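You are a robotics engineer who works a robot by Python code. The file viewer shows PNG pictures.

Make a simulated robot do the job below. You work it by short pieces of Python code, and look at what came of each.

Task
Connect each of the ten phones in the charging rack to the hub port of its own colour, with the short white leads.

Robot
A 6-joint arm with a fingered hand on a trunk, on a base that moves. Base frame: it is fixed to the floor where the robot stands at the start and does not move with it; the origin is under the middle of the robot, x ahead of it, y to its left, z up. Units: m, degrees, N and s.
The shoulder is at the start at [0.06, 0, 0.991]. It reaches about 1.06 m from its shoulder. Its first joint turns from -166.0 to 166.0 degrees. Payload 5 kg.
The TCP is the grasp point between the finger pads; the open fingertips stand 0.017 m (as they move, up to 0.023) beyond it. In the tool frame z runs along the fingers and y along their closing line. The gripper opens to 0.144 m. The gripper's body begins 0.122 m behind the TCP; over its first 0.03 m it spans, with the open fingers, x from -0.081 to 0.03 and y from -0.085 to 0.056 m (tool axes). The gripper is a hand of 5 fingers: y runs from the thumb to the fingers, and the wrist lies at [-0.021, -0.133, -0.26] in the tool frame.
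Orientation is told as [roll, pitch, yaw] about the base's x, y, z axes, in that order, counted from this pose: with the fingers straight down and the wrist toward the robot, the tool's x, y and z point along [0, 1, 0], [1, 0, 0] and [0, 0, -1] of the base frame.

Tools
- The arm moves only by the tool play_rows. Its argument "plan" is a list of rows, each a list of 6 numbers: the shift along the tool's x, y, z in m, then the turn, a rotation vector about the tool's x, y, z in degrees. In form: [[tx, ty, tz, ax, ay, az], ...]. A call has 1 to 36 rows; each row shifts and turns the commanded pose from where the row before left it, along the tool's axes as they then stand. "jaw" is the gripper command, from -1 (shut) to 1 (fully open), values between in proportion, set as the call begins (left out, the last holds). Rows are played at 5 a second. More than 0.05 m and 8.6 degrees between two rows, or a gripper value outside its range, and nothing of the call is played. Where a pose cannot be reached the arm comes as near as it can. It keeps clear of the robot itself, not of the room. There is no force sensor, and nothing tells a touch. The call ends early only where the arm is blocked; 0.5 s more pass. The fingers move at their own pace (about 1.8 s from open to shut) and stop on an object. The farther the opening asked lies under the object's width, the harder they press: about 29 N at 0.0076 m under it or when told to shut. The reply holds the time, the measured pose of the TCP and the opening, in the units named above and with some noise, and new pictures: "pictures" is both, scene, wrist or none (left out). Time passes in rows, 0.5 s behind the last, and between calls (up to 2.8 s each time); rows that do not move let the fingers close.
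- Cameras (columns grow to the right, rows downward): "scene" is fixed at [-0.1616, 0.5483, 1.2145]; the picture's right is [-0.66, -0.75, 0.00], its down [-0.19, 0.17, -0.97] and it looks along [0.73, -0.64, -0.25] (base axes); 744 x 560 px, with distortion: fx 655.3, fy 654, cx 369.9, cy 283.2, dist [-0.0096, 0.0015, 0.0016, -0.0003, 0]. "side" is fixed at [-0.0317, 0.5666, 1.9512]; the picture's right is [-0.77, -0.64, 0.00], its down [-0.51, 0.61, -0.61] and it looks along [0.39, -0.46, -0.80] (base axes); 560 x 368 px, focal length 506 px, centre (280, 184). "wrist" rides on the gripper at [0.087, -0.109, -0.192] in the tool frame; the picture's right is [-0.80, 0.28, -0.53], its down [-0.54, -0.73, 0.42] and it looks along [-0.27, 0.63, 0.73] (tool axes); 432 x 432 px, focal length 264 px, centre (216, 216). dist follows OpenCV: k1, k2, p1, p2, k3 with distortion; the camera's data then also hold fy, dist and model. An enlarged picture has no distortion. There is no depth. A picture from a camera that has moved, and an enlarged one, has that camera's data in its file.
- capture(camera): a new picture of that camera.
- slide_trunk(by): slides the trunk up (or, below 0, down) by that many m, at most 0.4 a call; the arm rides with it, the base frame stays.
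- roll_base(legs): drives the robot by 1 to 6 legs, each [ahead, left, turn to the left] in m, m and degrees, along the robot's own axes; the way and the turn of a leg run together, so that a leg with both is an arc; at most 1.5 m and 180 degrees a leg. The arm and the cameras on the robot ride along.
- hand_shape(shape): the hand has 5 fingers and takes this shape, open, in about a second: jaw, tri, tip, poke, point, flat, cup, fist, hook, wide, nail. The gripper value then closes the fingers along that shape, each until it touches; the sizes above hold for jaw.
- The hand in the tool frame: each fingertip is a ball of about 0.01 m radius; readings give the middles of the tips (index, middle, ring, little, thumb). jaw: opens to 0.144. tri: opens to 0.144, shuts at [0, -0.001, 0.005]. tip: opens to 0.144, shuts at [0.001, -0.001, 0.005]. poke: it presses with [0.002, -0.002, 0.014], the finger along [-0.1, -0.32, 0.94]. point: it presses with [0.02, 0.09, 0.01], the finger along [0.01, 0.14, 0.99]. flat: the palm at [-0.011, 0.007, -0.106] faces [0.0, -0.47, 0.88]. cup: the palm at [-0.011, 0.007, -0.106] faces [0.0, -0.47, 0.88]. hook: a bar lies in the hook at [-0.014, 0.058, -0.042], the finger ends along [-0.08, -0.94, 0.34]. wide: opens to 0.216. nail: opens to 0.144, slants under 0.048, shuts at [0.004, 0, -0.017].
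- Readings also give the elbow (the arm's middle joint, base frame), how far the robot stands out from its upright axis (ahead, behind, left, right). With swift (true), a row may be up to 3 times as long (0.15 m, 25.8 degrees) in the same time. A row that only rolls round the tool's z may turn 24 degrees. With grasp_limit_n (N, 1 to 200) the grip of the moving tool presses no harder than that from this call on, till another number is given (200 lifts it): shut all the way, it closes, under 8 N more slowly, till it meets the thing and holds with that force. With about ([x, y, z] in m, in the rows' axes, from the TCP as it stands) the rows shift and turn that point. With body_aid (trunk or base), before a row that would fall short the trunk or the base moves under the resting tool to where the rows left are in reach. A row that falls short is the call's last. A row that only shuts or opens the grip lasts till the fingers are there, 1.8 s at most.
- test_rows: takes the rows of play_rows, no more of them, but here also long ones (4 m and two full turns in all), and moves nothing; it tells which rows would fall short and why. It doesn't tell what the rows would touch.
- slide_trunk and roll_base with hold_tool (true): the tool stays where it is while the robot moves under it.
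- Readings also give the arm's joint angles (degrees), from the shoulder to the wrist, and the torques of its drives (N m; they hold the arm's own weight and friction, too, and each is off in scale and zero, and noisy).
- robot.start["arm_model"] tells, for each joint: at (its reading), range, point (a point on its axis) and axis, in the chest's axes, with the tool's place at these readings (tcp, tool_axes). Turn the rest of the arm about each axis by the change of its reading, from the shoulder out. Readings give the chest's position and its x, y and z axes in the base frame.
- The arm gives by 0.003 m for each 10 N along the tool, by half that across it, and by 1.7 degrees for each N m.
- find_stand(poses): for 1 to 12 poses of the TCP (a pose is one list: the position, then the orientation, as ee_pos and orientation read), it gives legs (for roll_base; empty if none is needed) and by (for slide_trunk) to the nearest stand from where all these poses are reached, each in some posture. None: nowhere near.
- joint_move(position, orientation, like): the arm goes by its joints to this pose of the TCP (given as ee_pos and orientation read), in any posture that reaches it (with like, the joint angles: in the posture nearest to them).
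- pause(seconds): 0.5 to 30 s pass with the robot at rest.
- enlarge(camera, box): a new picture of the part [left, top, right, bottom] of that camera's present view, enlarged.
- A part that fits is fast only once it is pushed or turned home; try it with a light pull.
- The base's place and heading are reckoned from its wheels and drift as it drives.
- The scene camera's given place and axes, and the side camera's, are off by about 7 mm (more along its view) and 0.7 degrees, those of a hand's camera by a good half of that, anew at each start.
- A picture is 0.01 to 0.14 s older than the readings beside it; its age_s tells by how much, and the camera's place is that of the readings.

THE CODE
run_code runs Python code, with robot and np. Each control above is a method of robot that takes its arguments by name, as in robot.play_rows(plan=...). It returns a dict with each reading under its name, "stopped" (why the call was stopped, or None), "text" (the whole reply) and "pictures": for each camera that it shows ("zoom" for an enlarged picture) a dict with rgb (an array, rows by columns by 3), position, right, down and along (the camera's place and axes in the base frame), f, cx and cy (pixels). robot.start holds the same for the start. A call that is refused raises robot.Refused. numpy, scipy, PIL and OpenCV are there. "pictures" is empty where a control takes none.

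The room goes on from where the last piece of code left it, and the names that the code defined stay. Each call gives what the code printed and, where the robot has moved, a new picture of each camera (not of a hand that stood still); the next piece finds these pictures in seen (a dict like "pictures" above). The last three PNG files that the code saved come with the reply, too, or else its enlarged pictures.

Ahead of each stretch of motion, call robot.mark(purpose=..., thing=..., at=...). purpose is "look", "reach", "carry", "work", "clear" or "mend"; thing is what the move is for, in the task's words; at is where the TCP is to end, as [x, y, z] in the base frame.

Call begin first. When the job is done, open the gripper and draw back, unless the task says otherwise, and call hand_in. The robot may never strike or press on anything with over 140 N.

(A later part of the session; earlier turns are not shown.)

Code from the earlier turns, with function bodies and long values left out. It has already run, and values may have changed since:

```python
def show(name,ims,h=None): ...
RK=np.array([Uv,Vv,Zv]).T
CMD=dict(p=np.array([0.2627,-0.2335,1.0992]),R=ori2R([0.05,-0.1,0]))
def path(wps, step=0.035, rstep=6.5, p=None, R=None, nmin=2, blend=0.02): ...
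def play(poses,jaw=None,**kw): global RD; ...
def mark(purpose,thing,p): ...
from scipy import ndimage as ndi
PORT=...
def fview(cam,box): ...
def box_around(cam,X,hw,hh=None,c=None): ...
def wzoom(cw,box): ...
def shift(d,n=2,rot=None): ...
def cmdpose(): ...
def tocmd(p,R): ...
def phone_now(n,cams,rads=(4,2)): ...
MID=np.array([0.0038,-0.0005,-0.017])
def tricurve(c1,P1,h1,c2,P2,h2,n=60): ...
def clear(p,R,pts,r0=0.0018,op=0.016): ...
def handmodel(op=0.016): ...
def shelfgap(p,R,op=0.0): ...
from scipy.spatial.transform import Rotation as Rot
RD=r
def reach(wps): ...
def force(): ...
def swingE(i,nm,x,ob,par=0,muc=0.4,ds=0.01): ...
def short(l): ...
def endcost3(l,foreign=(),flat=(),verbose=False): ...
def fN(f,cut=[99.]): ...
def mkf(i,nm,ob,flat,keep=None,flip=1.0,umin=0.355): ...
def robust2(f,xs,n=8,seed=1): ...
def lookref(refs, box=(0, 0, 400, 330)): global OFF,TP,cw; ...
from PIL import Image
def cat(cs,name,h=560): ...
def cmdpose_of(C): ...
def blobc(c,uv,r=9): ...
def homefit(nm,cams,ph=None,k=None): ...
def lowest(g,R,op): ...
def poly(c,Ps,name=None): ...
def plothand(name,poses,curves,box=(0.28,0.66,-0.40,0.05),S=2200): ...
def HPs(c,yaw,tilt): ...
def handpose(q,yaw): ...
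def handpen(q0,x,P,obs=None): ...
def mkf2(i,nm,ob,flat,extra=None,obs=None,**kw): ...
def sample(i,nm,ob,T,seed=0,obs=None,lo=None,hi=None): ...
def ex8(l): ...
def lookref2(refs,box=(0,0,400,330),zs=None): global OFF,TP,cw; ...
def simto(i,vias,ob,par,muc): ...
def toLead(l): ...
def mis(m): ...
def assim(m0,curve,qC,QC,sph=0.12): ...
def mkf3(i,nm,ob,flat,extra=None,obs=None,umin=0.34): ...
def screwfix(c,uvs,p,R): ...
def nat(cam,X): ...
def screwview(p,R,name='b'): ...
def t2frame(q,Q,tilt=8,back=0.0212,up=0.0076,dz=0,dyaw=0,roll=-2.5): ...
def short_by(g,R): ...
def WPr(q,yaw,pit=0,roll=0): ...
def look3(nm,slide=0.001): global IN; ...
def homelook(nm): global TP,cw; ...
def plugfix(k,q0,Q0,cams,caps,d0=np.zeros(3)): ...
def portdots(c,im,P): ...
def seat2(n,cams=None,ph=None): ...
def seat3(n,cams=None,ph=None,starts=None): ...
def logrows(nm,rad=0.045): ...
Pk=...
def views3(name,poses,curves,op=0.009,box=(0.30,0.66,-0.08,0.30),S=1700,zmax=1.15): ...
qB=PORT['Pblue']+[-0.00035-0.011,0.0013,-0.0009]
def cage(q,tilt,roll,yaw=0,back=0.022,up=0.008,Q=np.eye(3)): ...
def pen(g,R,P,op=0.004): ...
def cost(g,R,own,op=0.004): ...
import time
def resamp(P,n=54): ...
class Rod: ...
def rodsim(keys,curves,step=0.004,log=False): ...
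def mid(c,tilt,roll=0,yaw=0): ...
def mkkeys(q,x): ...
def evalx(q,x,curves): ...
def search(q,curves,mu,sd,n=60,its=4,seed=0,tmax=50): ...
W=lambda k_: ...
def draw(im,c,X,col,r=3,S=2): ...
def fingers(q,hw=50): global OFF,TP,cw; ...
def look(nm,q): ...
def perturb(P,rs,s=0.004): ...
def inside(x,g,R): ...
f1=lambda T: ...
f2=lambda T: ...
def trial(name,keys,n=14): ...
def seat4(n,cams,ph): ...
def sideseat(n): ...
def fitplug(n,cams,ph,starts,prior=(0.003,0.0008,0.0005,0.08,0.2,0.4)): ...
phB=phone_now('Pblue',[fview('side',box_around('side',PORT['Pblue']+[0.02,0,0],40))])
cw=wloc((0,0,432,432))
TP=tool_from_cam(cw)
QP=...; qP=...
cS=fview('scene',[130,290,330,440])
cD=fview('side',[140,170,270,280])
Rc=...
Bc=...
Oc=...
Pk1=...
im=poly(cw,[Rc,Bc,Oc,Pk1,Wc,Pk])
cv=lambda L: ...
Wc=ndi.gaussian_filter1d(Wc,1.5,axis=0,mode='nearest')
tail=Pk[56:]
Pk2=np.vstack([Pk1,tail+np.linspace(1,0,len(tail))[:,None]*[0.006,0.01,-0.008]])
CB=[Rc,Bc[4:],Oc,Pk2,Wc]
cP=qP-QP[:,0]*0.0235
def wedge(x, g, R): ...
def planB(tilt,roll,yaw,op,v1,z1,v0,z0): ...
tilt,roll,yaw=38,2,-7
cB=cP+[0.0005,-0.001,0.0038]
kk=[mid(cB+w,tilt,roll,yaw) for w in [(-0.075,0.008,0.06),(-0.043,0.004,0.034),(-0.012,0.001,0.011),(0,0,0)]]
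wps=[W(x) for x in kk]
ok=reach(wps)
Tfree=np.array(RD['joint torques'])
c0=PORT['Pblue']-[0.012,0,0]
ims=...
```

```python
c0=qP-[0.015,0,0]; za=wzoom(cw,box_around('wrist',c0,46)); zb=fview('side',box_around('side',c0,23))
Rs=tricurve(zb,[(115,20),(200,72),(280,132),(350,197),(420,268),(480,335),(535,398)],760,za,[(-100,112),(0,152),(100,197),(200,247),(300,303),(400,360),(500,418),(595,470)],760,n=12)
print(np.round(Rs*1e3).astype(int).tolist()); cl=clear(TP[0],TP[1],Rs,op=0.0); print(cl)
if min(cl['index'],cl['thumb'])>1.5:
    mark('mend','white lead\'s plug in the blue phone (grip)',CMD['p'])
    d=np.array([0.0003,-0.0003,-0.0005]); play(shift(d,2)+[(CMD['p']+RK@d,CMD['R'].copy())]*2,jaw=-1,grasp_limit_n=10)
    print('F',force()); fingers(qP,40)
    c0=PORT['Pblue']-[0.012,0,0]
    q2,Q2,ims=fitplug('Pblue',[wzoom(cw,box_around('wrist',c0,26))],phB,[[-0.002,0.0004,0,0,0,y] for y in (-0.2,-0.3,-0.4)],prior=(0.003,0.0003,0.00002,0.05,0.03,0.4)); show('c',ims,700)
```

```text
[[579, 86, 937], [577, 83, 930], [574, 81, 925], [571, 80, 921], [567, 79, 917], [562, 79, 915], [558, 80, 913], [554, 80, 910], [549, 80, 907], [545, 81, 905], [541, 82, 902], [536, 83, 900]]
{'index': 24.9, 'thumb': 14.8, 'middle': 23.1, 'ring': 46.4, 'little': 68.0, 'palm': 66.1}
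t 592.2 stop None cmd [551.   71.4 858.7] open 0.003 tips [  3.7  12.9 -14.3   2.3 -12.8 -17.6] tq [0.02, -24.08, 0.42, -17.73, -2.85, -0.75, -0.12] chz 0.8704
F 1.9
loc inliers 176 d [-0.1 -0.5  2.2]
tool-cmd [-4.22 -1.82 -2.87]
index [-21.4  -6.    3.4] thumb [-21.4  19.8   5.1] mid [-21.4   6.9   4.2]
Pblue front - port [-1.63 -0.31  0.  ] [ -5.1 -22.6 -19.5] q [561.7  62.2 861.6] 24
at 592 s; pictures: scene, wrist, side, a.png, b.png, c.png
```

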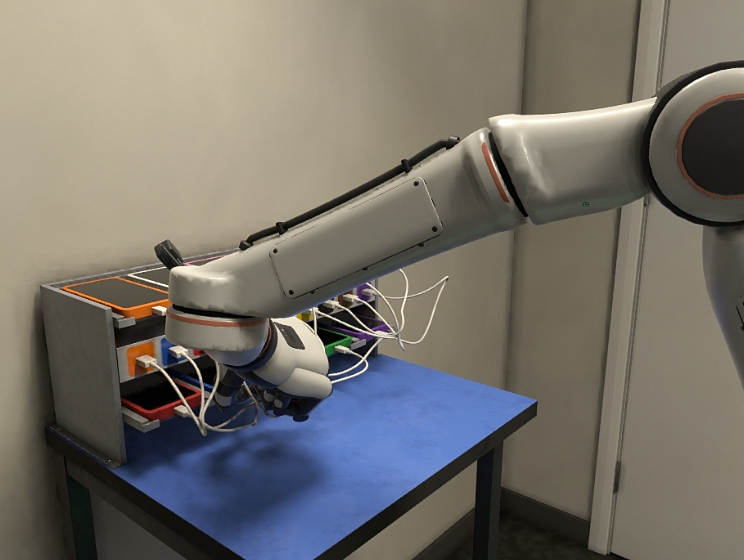

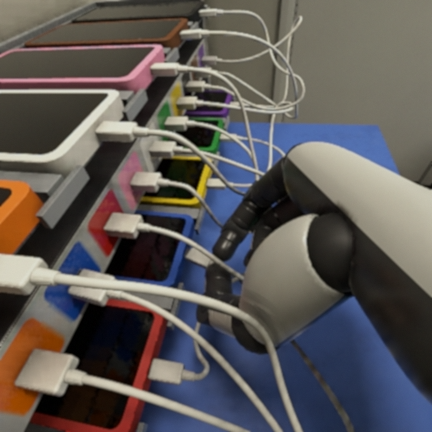

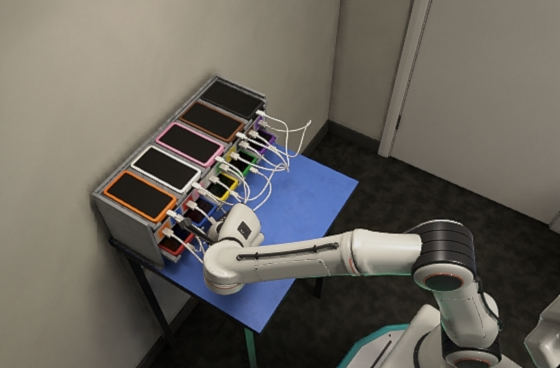

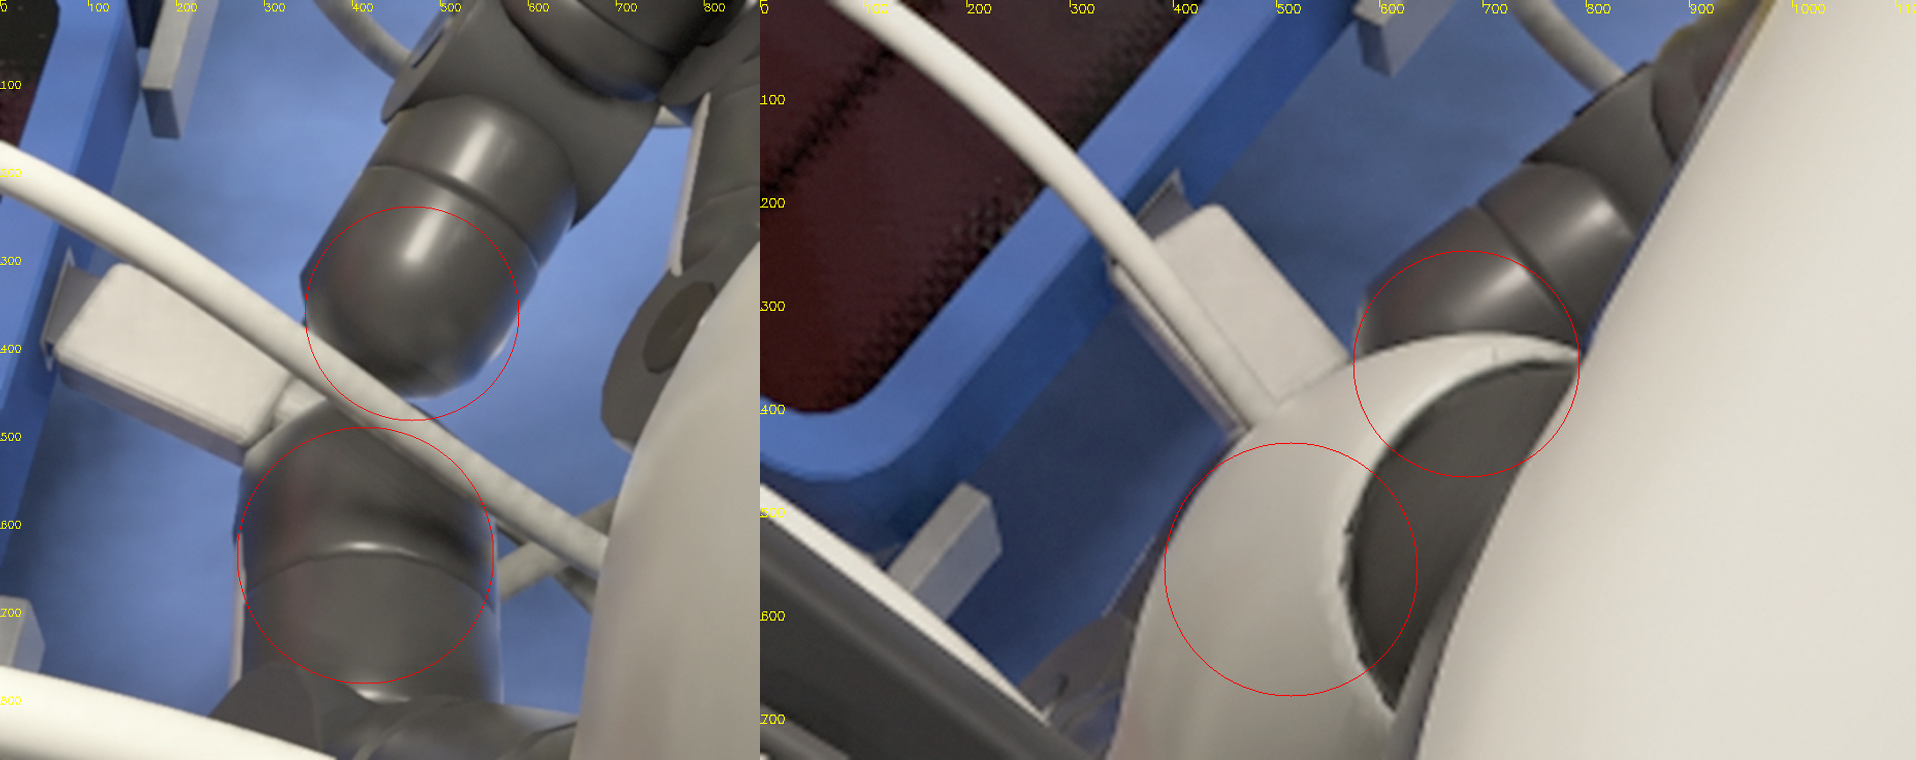

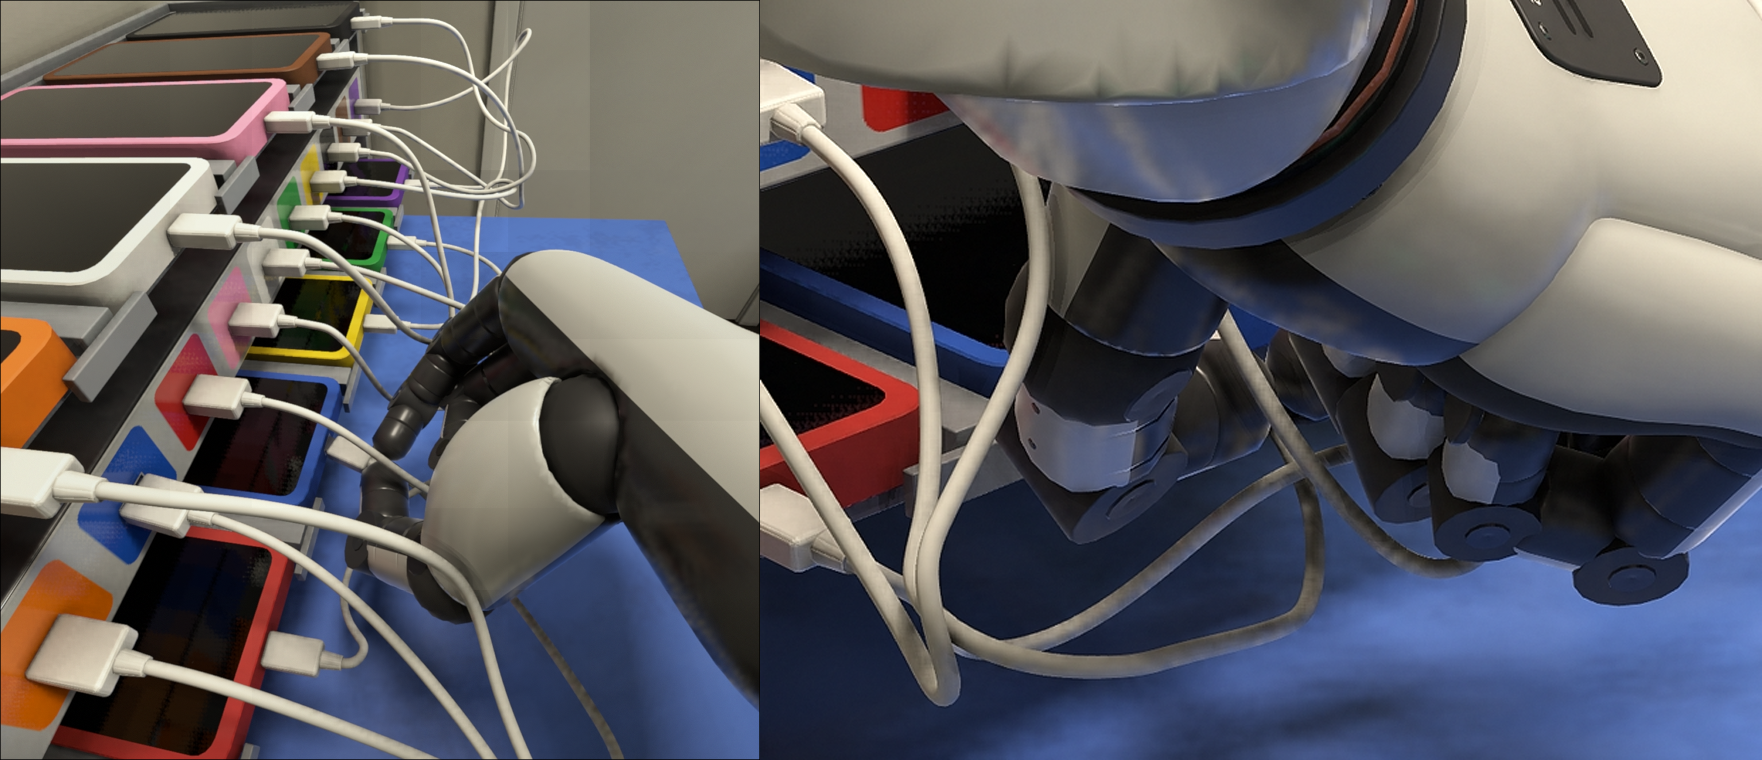

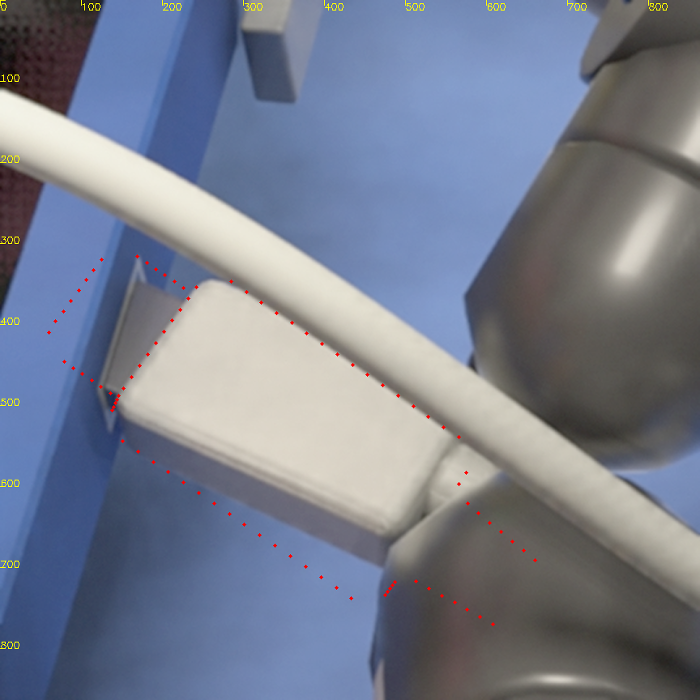

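```python
def fitP(yaws,pits=(-0.2,-0.1,0),d0=-0.002):
    c0=PORT['Pblue']-[0.012,0,0]
    ph=phone_now('Pblue',[fview('side',box_around('side',PORT['Pblue']+[0.02,0,0],40))]); print('phone',np.round(ph*[1e3,1e3,57.3],2))
    q2,Q2,ims=fitplug('Pblue',[wzoom(cw,box_around('wrist',c0,26)),fview('side',box_around('side',c0,16))],ph,[[d0,0.0006,z,r,p,y] for z in (-0.0005,0.001) for r in (-0.1,0.05) for p in pits for y in yaws],prior=(0.003,0.001,0.001,0.1,0.2,0.4)); show('c',ims,760)
    return q2,Q2
q2,Q2=fitP((-0.25,-0.35))
show('a',[fview('scene',box_around('scene',PORT['Pblue']-[0.02,0,0],30))],760)
```

```text
phone [-0.34  0.76 -0.39]
Pblue front - port [-3.23  1.53  1.3 ] [ -0.5  -2.9 -18.9] q [559.9  64.2 866.6] 42
at 592 s; pictures: c.png, a.png
```

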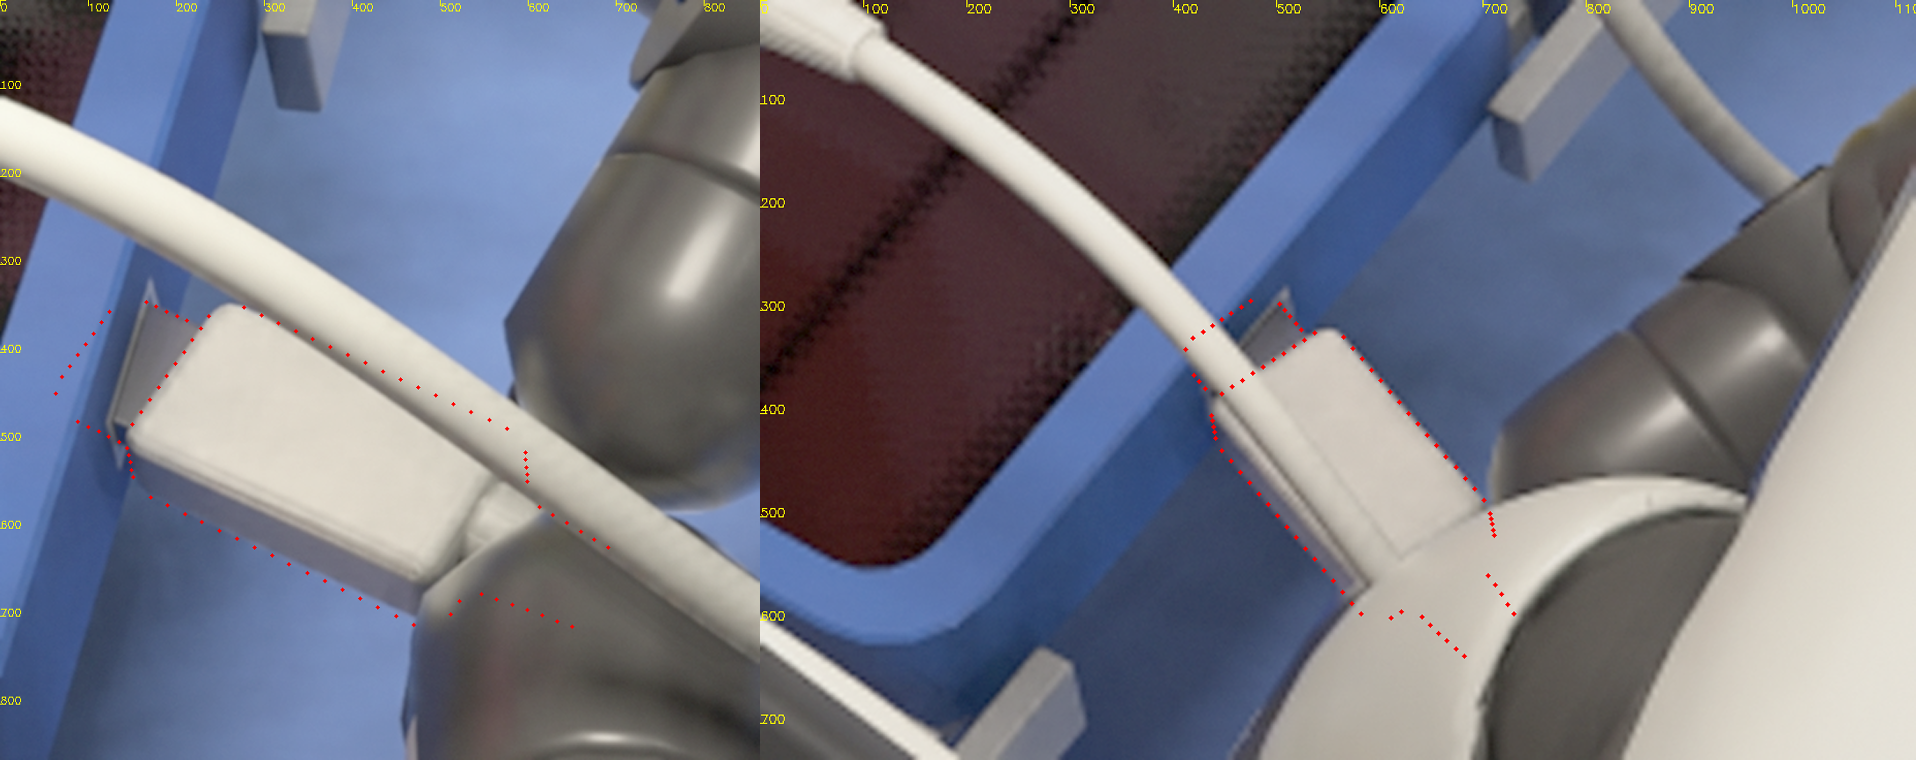

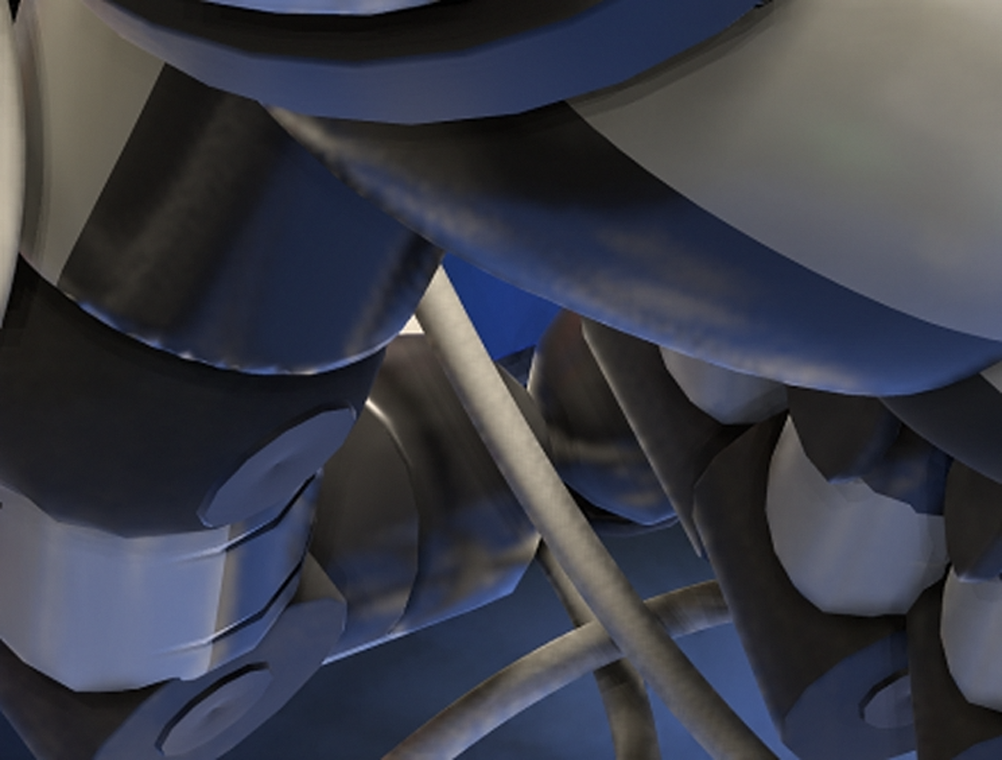

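```python
p0,R0=cmdpose(); m0=p0+R0@MID
def turned(dm,a):
    R=Rot.from_euler('z',a,degrees=True).as_matrix()@R0; return (m0+dm-R@MID,R)
wps=[turned(np.array([-0.0003,-0.0055,0.0002]),5),turned(np.array([0.0008,-0.0108,0.0003]),9)]
mark('mend','white lead\'s plug in the blue phone (straighten)',tocmd(*wps[-1])[0])
play(path([tocmd(*w) for w in wps],nmin=5,blend=0.002))
print('F',force()); fingers(qB,40); q2,Q2=fitP((-0.1,0.0),pits=(-0.1,0.03),d0=-0.001)
```

```text
t 593.5 stop None cmd [551.9  61.7 859. ] open 0.0036 tips [  3.7  12.9 -14.3   1.  -11.5 -18.3] tq [2.75, -22.62, 0.19, -19.51, -3.45, -0.93, 0.11] chz 0.8704
F 5.5
loc inliers 179 d [ 0.7 -0.2 -0.5]
tool-cmd [-6.05 -0.24 -4.06]
index [-22.1 -11.1   3.6] thumb [-27.5  13.1   5. ] mid [-24.8   1.    4.3]
phone [-0.11 -0.48  0.2 ]
Pblue front - port [-0.94  1.28  3.69] [ -6.6 -10.6  -1.5] q [562.   59.4 867.5] 55
at 594 s; pictures: scene, wrist, side, a.png, b.png, c.png
```

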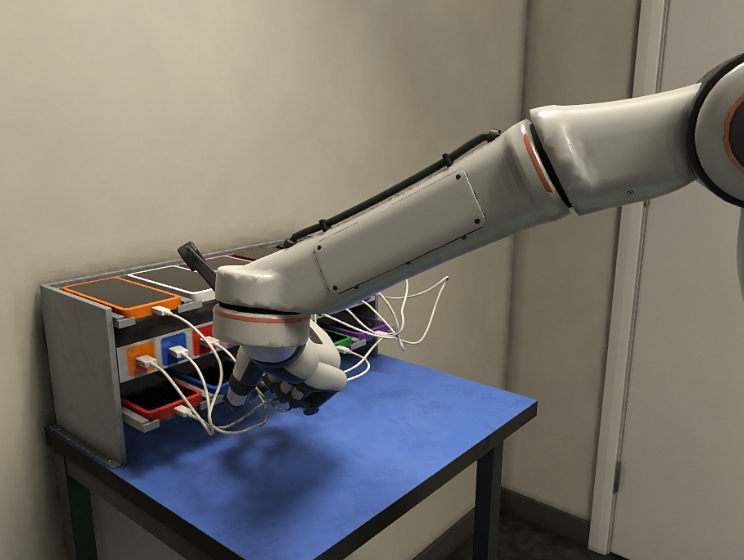

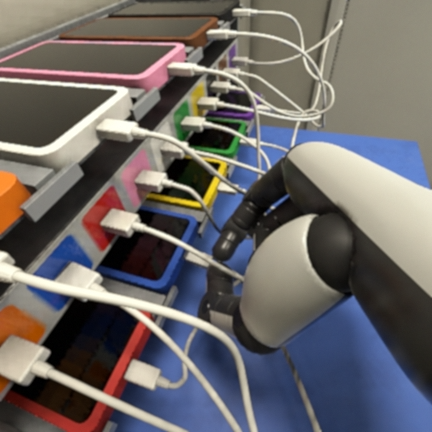

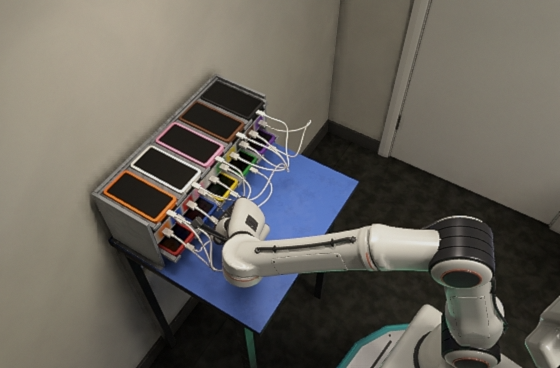

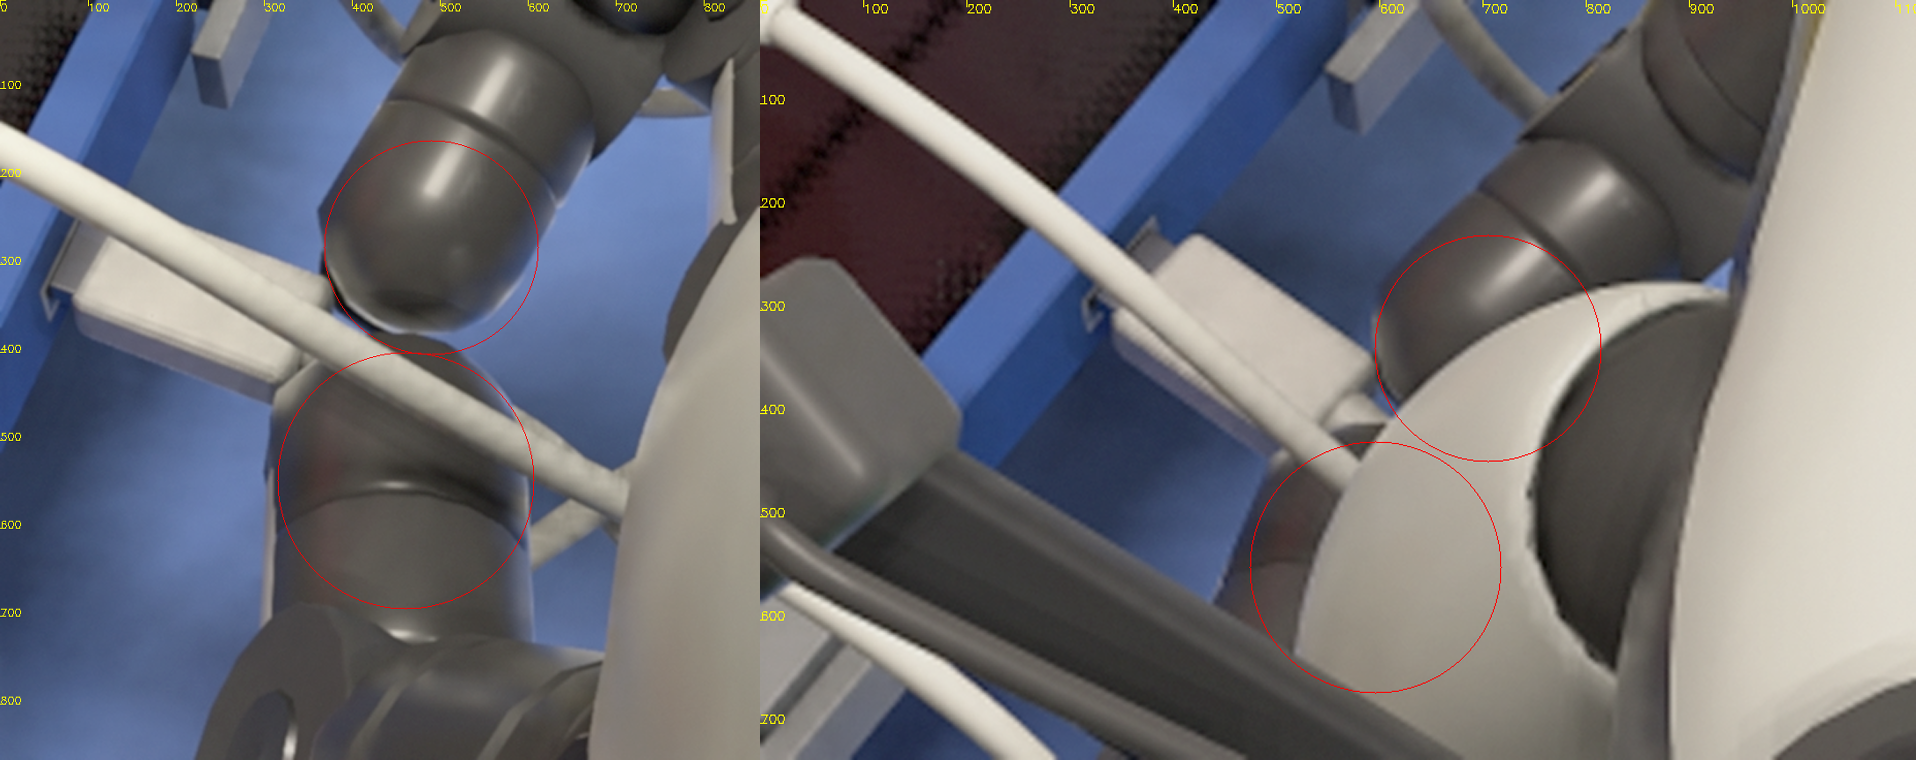

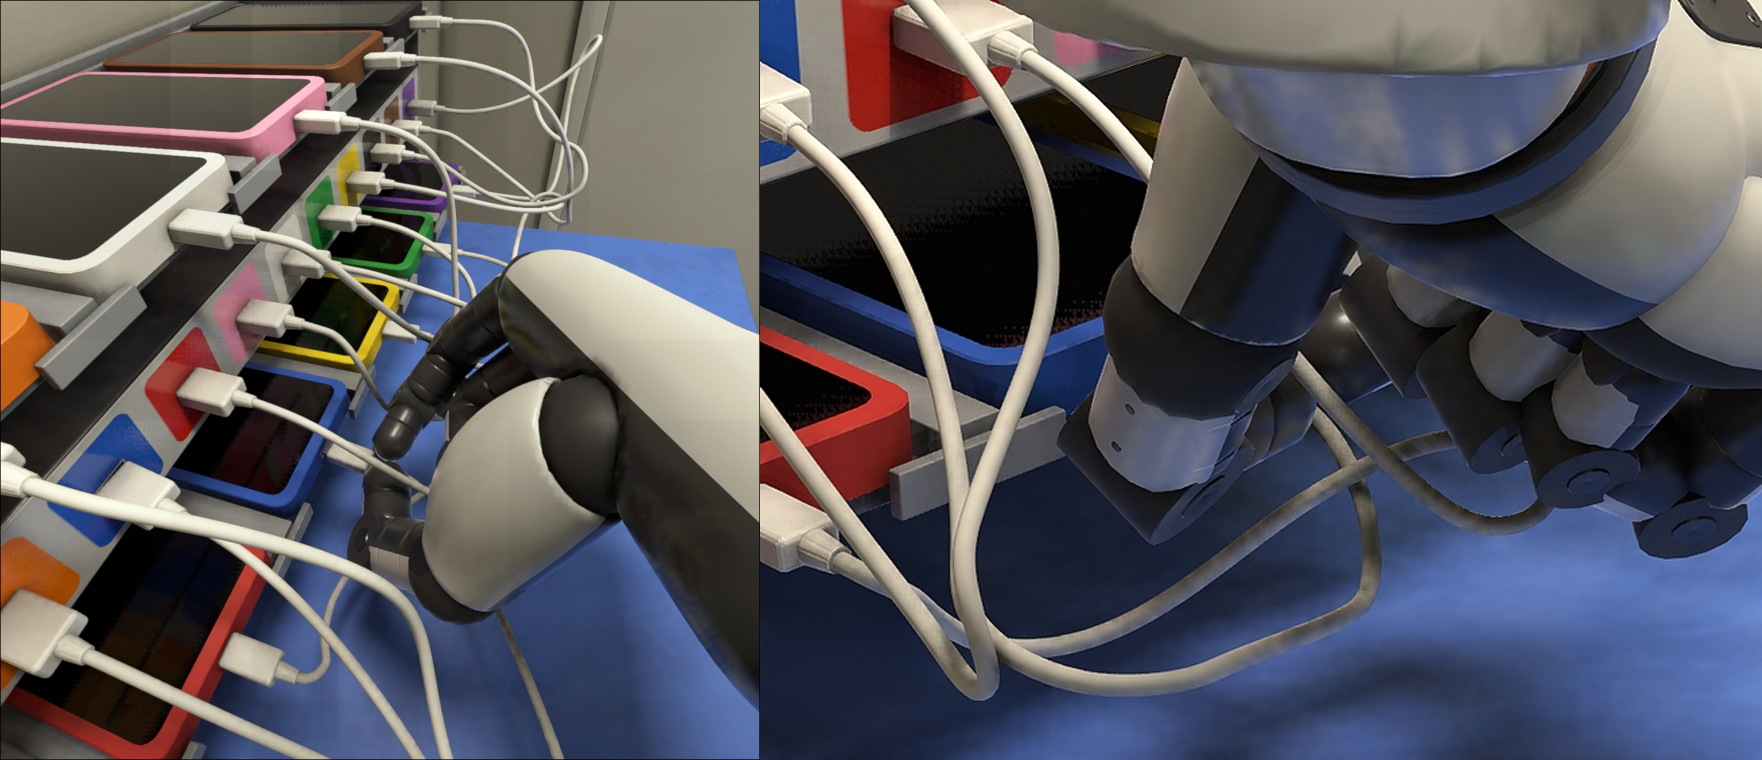

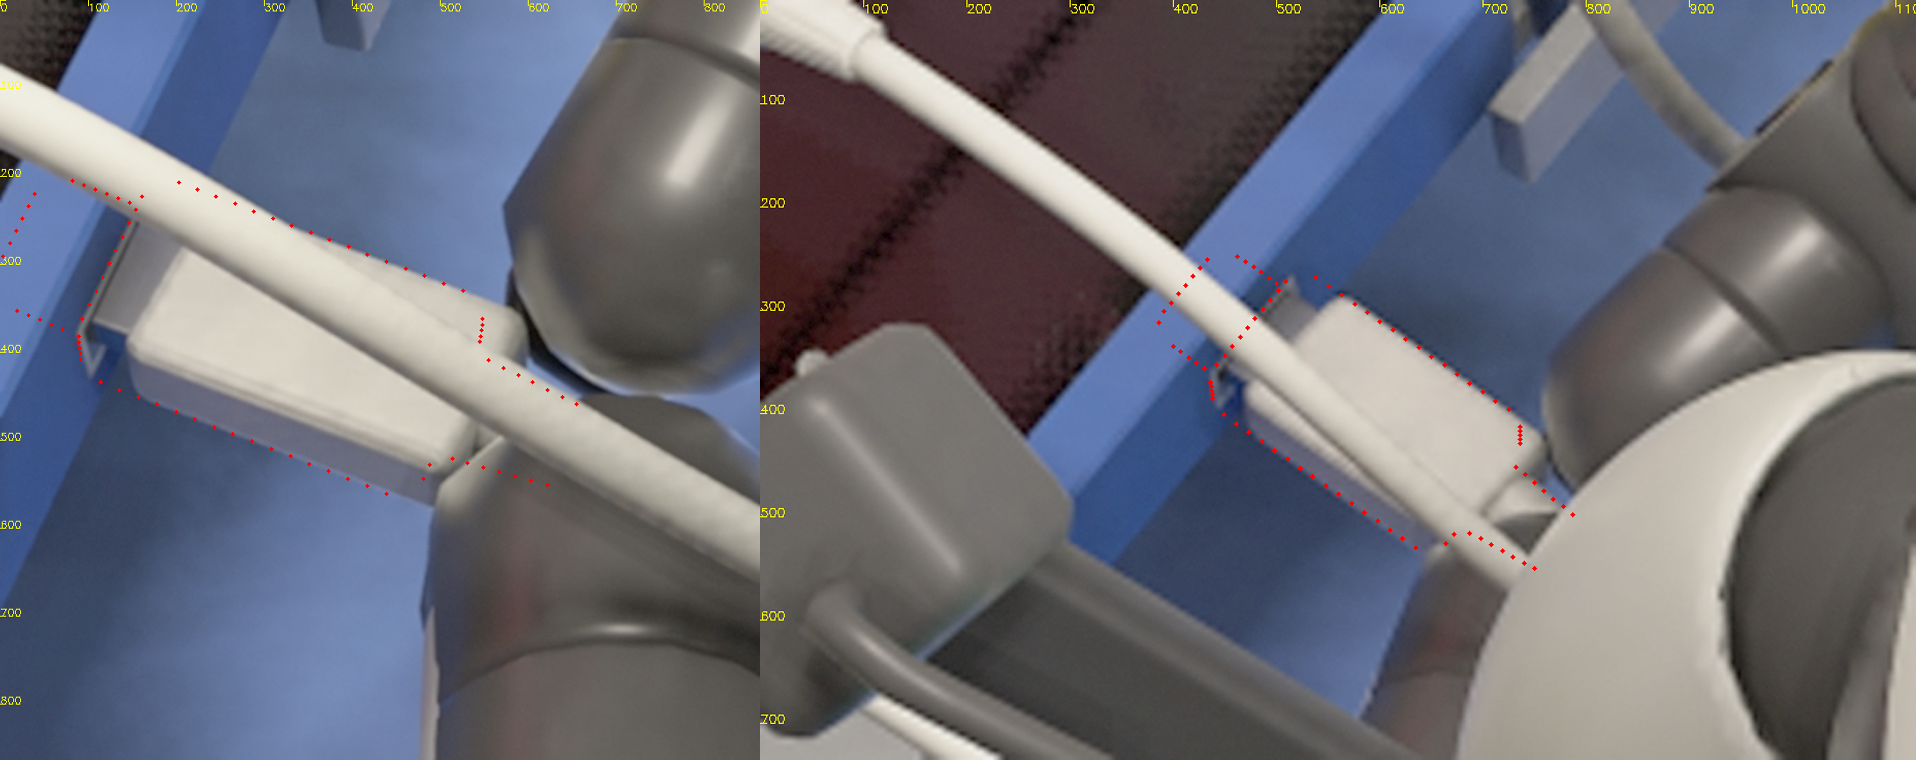

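```python
q2,Q2=fitP((-0.12,-0.04),pits=(-0.15,-0.05,0.03),d0=-0.004)
print('cone end',np.round((q2-Q2[:,0]*0.019)*1e3,1),'port',PORT['Pblue'])
```

```text
phone [-0.11 -0.48  0.19]
Pblue front - port [-4.11  0.9   2.23] [-0.7 -4.8 -4.7] q [558.8  59.6 867.1] 68
cone end [539.9  61.2 865.5] port [0.5739 0.0583 0.8658]
at 594 s; pictures: c.png
```

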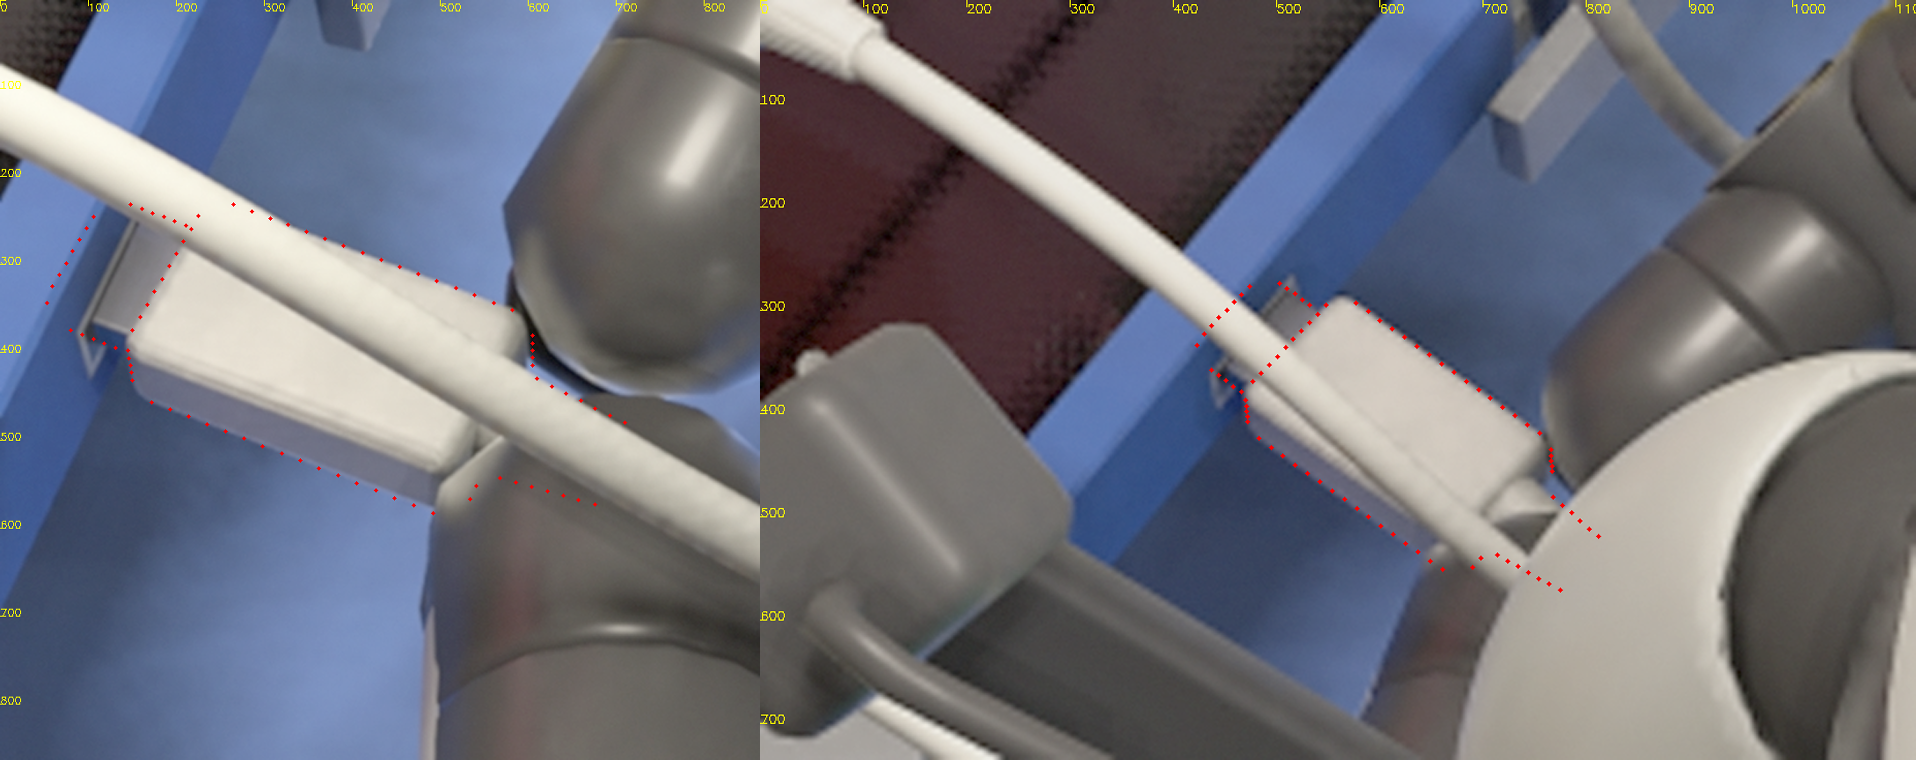

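```python
p0=CMD['p'].copy(); R_=CMD['R'].copy()
mark('mend','white lead\'s plug in the blue phone (press home)',p0+RK@np.array([0.011,-0.0015,0.0017]))
play(path([(p0+RK@np.array([0.0005,-0.0016,0.0016]),R_),(p0+RK@np.array([0.0065,-0.0015,0.0017]),R_)],nmin=5,blend=0.001))
print('F',force()); fingers(qB,40); q2,Q2=fitP((-0.06,0.03),pits=(-0.08,0.03),d0=-0.001); sideseat('Pblue')
```

```text
t 594.8 stop None cmd [558.5  60.2 860.7] open 0.0033 tips [  4.8  12.9 -15.7   1.7 -12.  -18.7] tq [0.64, -23.64, 0.46, -20.03, -3.39, -1.69, 0.09] chz 0.8704
F 8.1
loc inliers 172 d [-0.  -1.2  0.7]
tool-cmd [-7.51 -2.41 -4.28]
index [-16.9 -14.8   6.9] thumb [-22.1   9.9   7.2] mid [-19.5  -2.4   7. ]
phone [-0.1  -0.26 -0.01]
Pblue front - port [-1.12  0.71  2.16] [-0.9 -1.   5.6] q [561.7  57.7 867.8] 60
Pblue side only [-0.15 -0.27  0.  ] [-1.4  0.2  5.3] phone [-0.09 -0.25 -0.02] 27
at 595 s; pictures: scene, wrist, side, a.png, b.png, c.png
```

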